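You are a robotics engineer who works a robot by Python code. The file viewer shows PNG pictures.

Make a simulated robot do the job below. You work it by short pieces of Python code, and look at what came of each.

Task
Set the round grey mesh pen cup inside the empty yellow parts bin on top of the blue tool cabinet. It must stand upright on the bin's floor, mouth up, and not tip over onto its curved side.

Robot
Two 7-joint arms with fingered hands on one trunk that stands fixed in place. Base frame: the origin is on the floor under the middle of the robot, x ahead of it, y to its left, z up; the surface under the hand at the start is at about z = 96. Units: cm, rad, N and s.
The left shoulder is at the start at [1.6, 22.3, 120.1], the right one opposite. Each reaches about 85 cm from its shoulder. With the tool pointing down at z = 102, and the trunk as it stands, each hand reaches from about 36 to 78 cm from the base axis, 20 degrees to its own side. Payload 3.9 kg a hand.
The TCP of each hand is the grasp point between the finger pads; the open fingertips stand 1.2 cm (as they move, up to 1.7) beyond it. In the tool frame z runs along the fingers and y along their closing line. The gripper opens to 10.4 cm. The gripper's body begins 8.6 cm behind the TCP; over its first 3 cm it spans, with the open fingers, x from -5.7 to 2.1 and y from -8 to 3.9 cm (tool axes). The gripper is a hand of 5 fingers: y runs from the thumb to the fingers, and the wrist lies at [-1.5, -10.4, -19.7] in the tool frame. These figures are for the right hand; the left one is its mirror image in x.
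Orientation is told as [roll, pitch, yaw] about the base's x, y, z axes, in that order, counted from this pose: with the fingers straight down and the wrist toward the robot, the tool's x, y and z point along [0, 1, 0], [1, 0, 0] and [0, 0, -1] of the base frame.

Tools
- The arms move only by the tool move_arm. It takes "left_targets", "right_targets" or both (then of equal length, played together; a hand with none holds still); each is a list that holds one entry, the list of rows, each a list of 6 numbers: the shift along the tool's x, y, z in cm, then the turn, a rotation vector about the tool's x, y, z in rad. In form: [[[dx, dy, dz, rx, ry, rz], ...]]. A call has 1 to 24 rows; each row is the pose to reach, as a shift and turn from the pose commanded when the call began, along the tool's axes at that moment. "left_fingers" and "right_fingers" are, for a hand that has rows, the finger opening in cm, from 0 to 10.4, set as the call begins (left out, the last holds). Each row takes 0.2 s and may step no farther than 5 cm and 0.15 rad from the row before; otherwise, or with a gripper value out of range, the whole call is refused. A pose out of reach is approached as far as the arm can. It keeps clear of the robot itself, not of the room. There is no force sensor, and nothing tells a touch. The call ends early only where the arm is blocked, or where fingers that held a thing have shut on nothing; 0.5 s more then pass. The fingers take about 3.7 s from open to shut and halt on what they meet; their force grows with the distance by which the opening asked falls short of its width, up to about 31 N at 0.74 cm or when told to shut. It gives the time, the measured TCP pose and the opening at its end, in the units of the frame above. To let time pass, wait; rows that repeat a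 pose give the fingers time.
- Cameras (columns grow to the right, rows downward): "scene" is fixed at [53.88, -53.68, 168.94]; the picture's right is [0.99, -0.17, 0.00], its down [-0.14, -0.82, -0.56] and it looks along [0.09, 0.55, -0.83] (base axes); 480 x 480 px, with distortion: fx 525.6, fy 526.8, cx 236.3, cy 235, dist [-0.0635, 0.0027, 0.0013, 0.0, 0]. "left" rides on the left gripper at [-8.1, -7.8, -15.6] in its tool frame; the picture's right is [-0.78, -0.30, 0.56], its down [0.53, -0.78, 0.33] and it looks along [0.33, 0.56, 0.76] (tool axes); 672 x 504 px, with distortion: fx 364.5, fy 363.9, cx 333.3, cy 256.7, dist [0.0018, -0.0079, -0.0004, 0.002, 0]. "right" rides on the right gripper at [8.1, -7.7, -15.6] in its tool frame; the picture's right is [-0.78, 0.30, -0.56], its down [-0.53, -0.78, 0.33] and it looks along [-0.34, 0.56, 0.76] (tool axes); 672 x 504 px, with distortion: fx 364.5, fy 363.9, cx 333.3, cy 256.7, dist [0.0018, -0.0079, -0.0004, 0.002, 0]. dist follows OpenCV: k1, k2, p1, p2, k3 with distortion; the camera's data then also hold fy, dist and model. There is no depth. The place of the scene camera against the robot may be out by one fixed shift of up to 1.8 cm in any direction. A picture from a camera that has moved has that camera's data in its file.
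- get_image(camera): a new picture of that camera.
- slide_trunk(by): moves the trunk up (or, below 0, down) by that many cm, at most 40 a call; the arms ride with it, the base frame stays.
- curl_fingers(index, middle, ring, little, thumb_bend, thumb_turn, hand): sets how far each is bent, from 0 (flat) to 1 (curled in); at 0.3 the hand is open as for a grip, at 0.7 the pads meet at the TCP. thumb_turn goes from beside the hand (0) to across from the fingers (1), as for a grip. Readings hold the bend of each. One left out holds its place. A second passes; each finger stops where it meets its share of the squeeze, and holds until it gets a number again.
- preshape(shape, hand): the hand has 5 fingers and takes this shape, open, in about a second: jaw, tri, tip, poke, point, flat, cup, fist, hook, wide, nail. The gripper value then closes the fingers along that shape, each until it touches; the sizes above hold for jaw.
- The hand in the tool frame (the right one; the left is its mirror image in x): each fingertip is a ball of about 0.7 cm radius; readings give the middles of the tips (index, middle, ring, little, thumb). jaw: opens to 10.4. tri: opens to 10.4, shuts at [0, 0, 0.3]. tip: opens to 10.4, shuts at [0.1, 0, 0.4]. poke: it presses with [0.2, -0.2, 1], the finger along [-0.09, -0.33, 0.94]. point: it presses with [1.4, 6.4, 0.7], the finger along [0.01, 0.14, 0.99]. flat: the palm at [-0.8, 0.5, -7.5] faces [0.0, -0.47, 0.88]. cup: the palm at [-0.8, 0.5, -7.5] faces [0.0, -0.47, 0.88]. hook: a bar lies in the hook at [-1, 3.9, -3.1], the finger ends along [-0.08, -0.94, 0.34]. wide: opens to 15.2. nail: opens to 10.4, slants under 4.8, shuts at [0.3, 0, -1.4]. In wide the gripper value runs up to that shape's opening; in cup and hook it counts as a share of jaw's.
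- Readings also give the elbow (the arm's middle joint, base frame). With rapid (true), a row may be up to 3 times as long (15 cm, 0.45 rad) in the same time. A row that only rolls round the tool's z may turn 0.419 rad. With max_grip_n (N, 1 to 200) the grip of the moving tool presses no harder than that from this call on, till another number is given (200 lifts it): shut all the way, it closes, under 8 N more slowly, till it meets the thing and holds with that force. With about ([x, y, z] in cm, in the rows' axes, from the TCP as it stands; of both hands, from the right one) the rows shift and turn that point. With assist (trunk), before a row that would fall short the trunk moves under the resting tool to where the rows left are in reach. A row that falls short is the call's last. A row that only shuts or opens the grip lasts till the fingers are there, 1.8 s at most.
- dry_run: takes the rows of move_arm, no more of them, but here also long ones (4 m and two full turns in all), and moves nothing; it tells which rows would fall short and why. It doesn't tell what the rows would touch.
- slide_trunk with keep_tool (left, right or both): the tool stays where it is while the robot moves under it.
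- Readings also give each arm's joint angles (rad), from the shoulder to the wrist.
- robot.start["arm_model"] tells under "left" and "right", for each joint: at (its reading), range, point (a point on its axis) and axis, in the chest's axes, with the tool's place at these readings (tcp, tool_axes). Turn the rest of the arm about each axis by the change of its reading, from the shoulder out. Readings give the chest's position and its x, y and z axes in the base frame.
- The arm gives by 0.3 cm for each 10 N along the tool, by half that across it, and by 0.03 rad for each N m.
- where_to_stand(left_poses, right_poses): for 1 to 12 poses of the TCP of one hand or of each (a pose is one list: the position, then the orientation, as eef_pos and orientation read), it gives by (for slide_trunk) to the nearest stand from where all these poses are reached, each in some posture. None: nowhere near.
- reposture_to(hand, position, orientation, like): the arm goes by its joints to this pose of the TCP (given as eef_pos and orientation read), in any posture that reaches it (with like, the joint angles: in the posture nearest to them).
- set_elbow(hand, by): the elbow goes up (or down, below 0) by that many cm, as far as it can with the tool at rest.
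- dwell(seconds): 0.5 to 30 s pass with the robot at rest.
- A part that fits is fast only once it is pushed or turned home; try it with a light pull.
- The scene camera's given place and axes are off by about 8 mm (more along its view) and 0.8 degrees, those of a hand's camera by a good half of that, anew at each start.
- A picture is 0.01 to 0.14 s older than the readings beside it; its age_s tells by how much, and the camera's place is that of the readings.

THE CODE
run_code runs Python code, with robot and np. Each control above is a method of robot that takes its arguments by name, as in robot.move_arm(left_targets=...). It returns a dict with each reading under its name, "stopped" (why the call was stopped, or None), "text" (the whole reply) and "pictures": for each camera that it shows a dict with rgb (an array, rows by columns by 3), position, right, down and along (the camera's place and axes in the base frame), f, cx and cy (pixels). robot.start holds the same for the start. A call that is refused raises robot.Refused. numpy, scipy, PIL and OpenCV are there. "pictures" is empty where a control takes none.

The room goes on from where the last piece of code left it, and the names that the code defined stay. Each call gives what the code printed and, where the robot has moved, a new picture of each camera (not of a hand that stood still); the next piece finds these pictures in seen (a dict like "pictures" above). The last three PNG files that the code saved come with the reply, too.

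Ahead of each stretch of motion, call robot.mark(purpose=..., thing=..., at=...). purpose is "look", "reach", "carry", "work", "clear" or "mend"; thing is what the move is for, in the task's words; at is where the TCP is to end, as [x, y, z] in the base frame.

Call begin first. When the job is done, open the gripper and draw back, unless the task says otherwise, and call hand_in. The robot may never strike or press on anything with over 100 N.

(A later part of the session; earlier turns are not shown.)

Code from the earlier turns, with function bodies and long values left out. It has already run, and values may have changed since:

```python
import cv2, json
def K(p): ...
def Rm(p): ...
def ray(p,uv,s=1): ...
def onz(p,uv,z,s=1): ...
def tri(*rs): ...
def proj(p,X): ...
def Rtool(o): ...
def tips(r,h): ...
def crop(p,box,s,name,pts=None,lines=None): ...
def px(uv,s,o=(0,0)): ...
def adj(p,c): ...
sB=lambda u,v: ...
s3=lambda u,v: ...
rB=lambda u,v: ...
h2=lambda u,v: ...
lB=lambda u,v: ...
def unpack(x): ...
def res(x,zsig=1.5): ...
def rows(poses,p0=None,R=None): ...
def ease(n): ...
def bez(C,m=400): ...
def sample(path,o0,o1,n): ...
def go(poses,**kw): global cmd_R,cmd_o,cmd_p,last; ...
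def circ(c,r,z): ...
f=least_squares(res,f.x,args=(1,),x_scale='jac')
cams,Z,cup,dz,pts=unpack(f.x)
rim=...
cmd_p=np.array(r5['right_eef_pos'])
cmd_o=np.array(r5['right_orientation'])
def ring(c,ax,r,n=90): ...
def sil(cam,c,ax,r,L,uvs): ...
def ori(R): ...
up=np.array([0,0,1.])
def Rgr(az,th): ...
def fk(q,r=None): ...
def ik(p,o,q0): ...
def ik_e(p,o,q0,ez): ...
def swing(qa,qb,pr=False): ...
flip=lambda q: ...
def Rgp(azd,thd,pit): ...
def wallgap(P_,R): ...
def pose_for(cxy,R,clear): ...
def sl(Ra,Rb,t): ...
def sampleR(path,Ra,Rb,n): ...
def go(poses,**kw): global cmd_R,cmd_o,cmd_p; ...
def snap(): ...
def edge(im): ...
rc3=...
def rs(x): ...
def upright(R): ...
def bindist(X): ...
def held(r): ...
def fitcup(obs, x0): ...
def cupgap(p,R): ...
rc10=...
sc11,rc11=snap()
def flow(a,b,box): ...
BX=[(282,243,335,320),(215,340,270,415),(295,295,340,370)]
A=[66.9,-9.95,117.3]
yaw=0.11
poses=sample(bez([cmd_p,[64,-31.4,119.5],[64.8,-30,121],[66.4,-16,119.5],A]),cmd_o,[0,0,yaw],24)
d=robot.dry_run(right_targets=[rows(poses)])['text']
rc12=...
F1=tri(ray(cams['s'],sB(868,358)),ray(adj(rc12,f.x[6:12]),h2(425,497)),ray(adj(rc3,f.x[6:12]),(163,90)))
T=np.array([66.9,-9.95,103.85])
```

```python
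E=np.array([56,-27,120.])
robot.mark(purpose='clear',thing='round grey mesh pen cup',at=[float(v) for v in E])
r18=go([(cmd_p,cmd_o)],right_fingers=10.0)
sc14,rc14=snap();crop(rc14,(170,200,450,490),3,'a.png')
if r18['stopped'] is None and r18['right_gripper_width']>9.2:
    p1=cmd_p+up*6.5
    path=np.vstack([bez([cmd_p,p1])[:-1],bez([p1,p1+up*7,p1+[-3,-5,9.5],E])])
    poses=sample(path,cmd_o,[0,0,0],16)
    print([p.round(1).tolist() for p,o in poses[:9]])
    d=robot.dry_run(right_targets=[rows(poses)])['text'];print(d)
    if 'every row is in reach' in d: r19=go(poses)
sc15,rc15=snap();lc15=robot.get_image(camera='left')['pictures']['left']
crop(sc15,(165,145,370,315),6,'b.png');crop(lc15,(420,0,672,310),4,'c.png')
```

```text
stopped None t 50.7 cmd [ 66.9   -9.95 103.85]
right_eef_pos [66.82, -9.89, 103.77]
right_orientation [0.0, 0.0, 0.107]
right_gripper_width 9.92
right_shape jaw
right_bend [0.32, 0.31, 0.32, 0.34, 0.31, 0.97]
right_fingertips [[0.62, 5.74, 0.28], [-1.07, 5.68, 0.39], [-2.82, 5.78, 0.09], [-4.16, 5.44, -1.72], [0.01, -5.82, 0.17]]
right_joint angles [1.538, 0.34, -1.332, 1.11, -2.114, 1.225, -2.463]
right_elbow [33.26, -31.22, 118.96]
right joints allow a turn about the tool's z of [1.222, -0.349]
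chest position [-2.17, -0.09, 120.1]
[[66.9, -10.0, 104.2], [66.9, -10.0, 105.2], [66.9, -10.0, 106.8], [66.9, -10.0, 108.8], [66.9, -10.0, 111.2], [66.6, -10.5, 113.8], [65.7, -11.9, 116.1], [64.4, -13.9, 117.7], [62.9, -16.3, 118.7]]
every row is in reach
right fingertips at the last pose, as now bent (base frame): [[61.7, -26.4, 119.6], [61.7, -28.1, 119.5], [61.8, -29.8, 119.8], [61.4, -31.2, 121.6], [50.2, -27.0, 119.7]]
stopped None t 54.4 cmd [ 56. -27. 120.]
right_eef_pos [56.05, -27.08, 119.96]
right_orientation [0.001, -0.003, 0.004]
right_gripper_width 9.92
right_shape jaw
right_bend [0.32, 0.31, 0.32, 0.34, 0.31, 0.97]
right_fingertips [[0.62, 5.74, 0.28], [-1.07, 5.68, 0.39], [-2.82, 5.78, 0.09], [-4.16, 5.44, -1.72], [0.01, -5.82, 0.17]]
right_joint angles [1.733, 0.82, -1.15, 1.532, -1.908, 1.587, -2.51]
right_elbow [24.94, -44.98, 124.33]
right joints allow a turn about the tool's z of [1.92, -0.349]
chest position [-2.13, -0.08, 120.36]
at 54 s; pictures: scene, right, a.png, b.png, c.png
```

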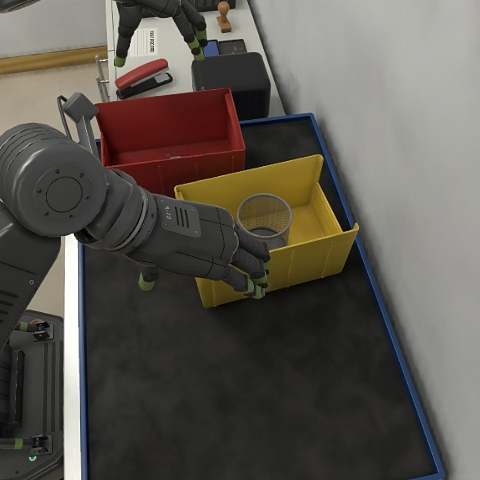

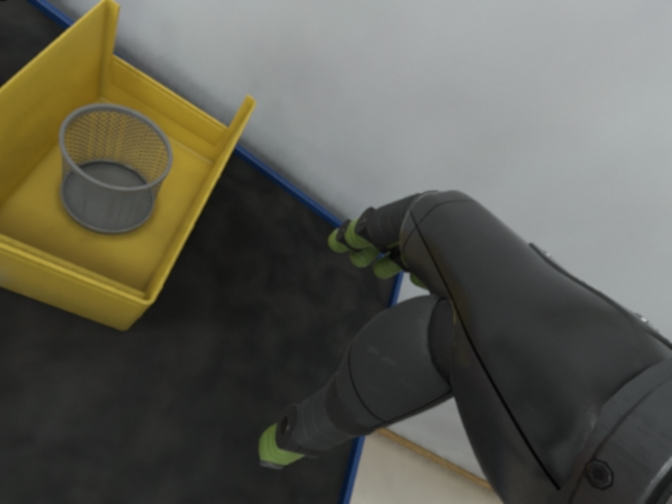

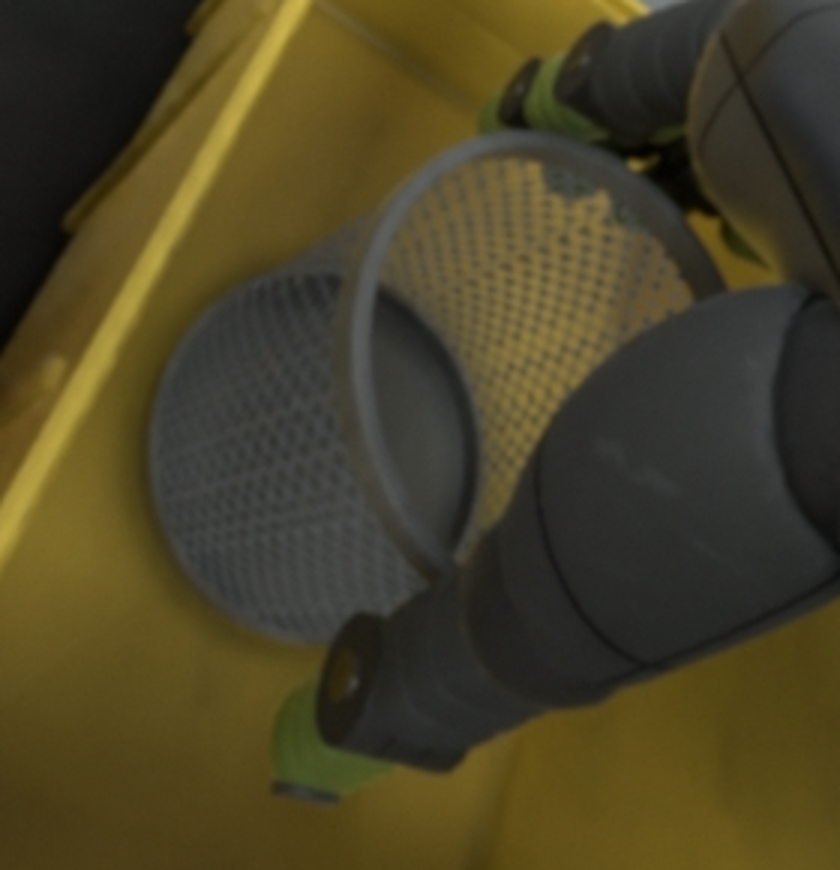

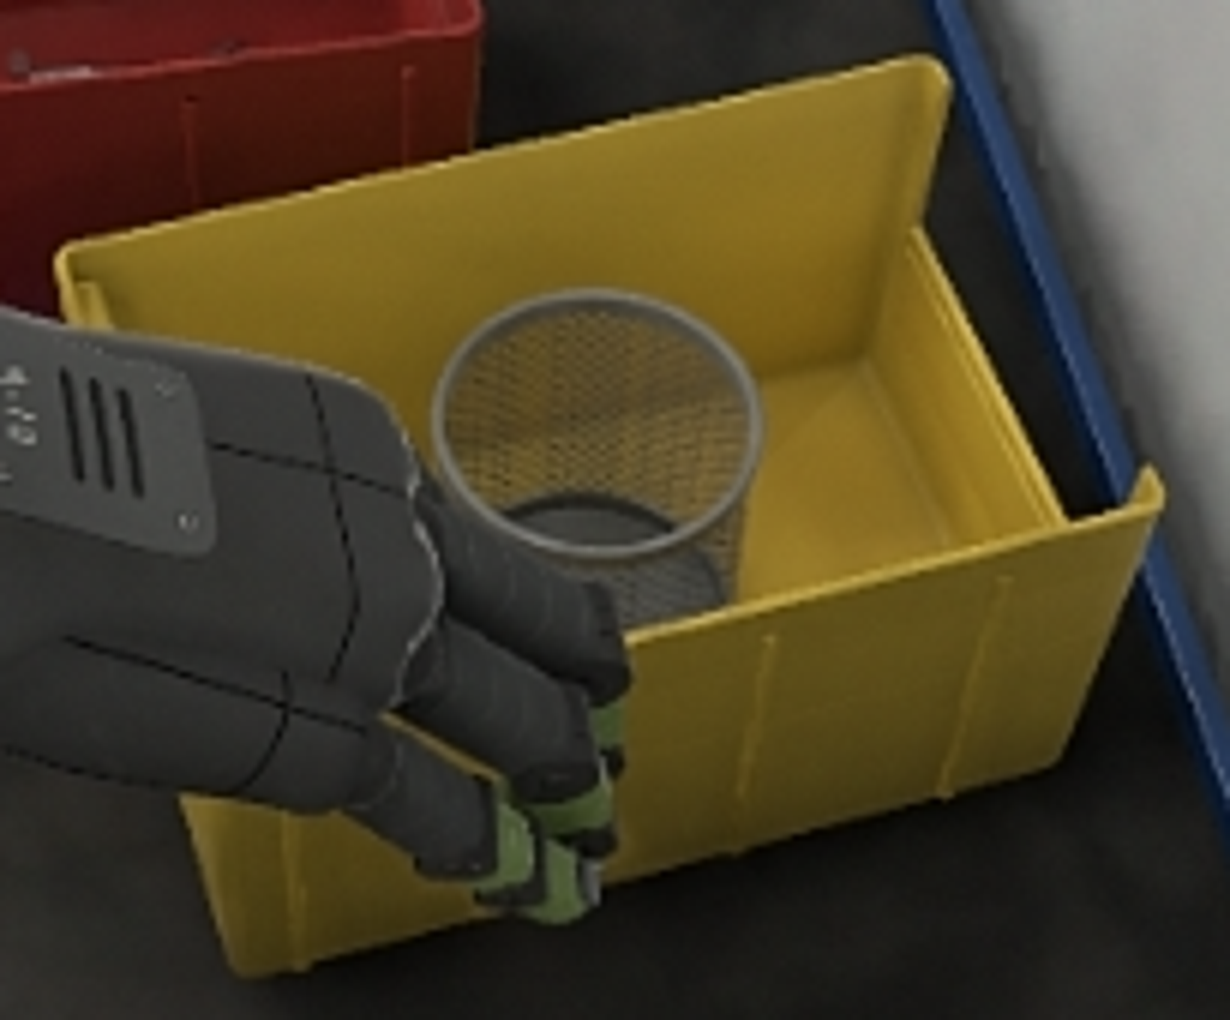

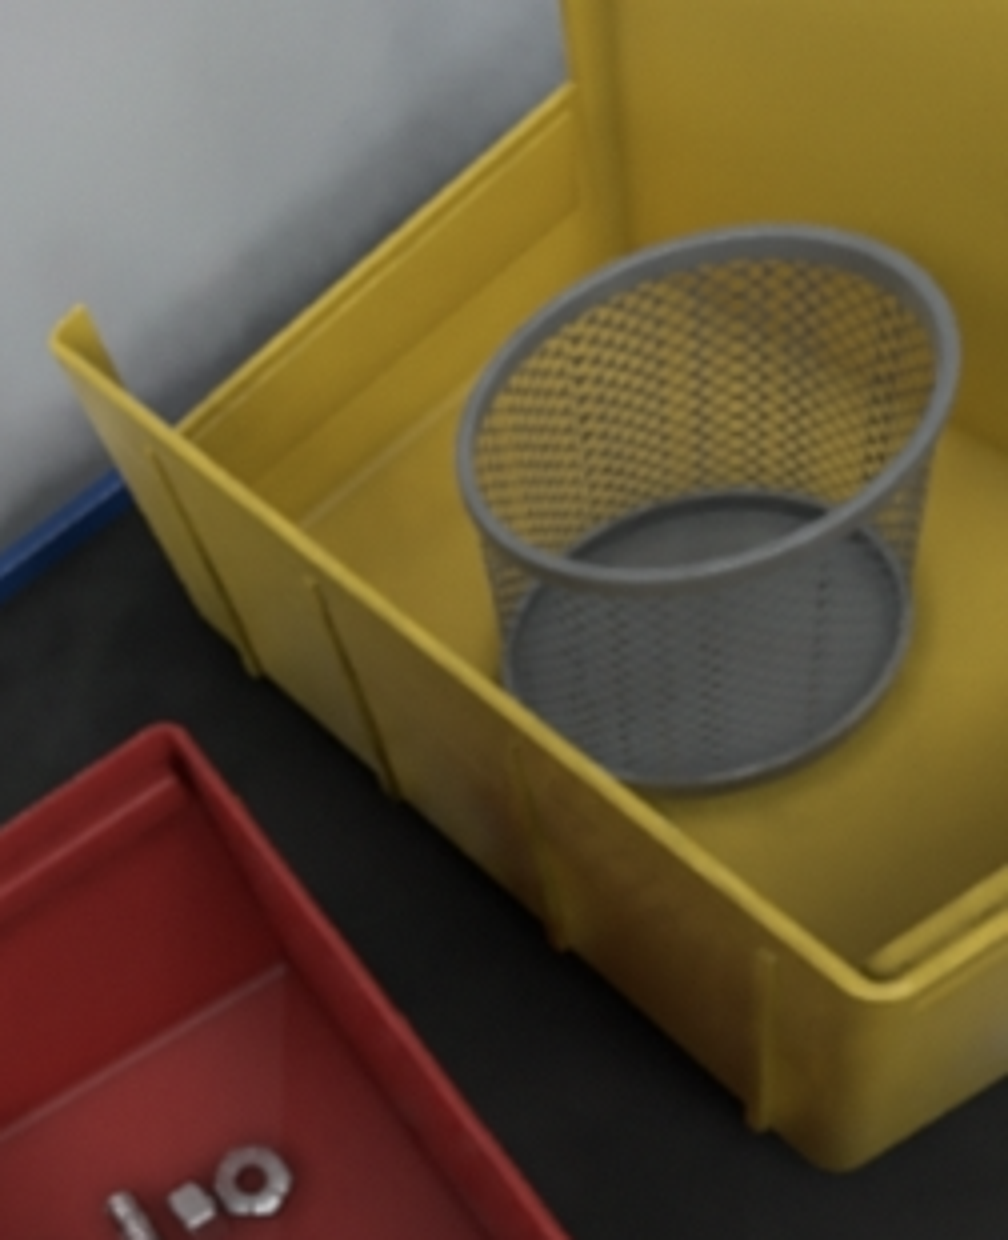

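Request:
hand_in()

```text
Handed in.
```

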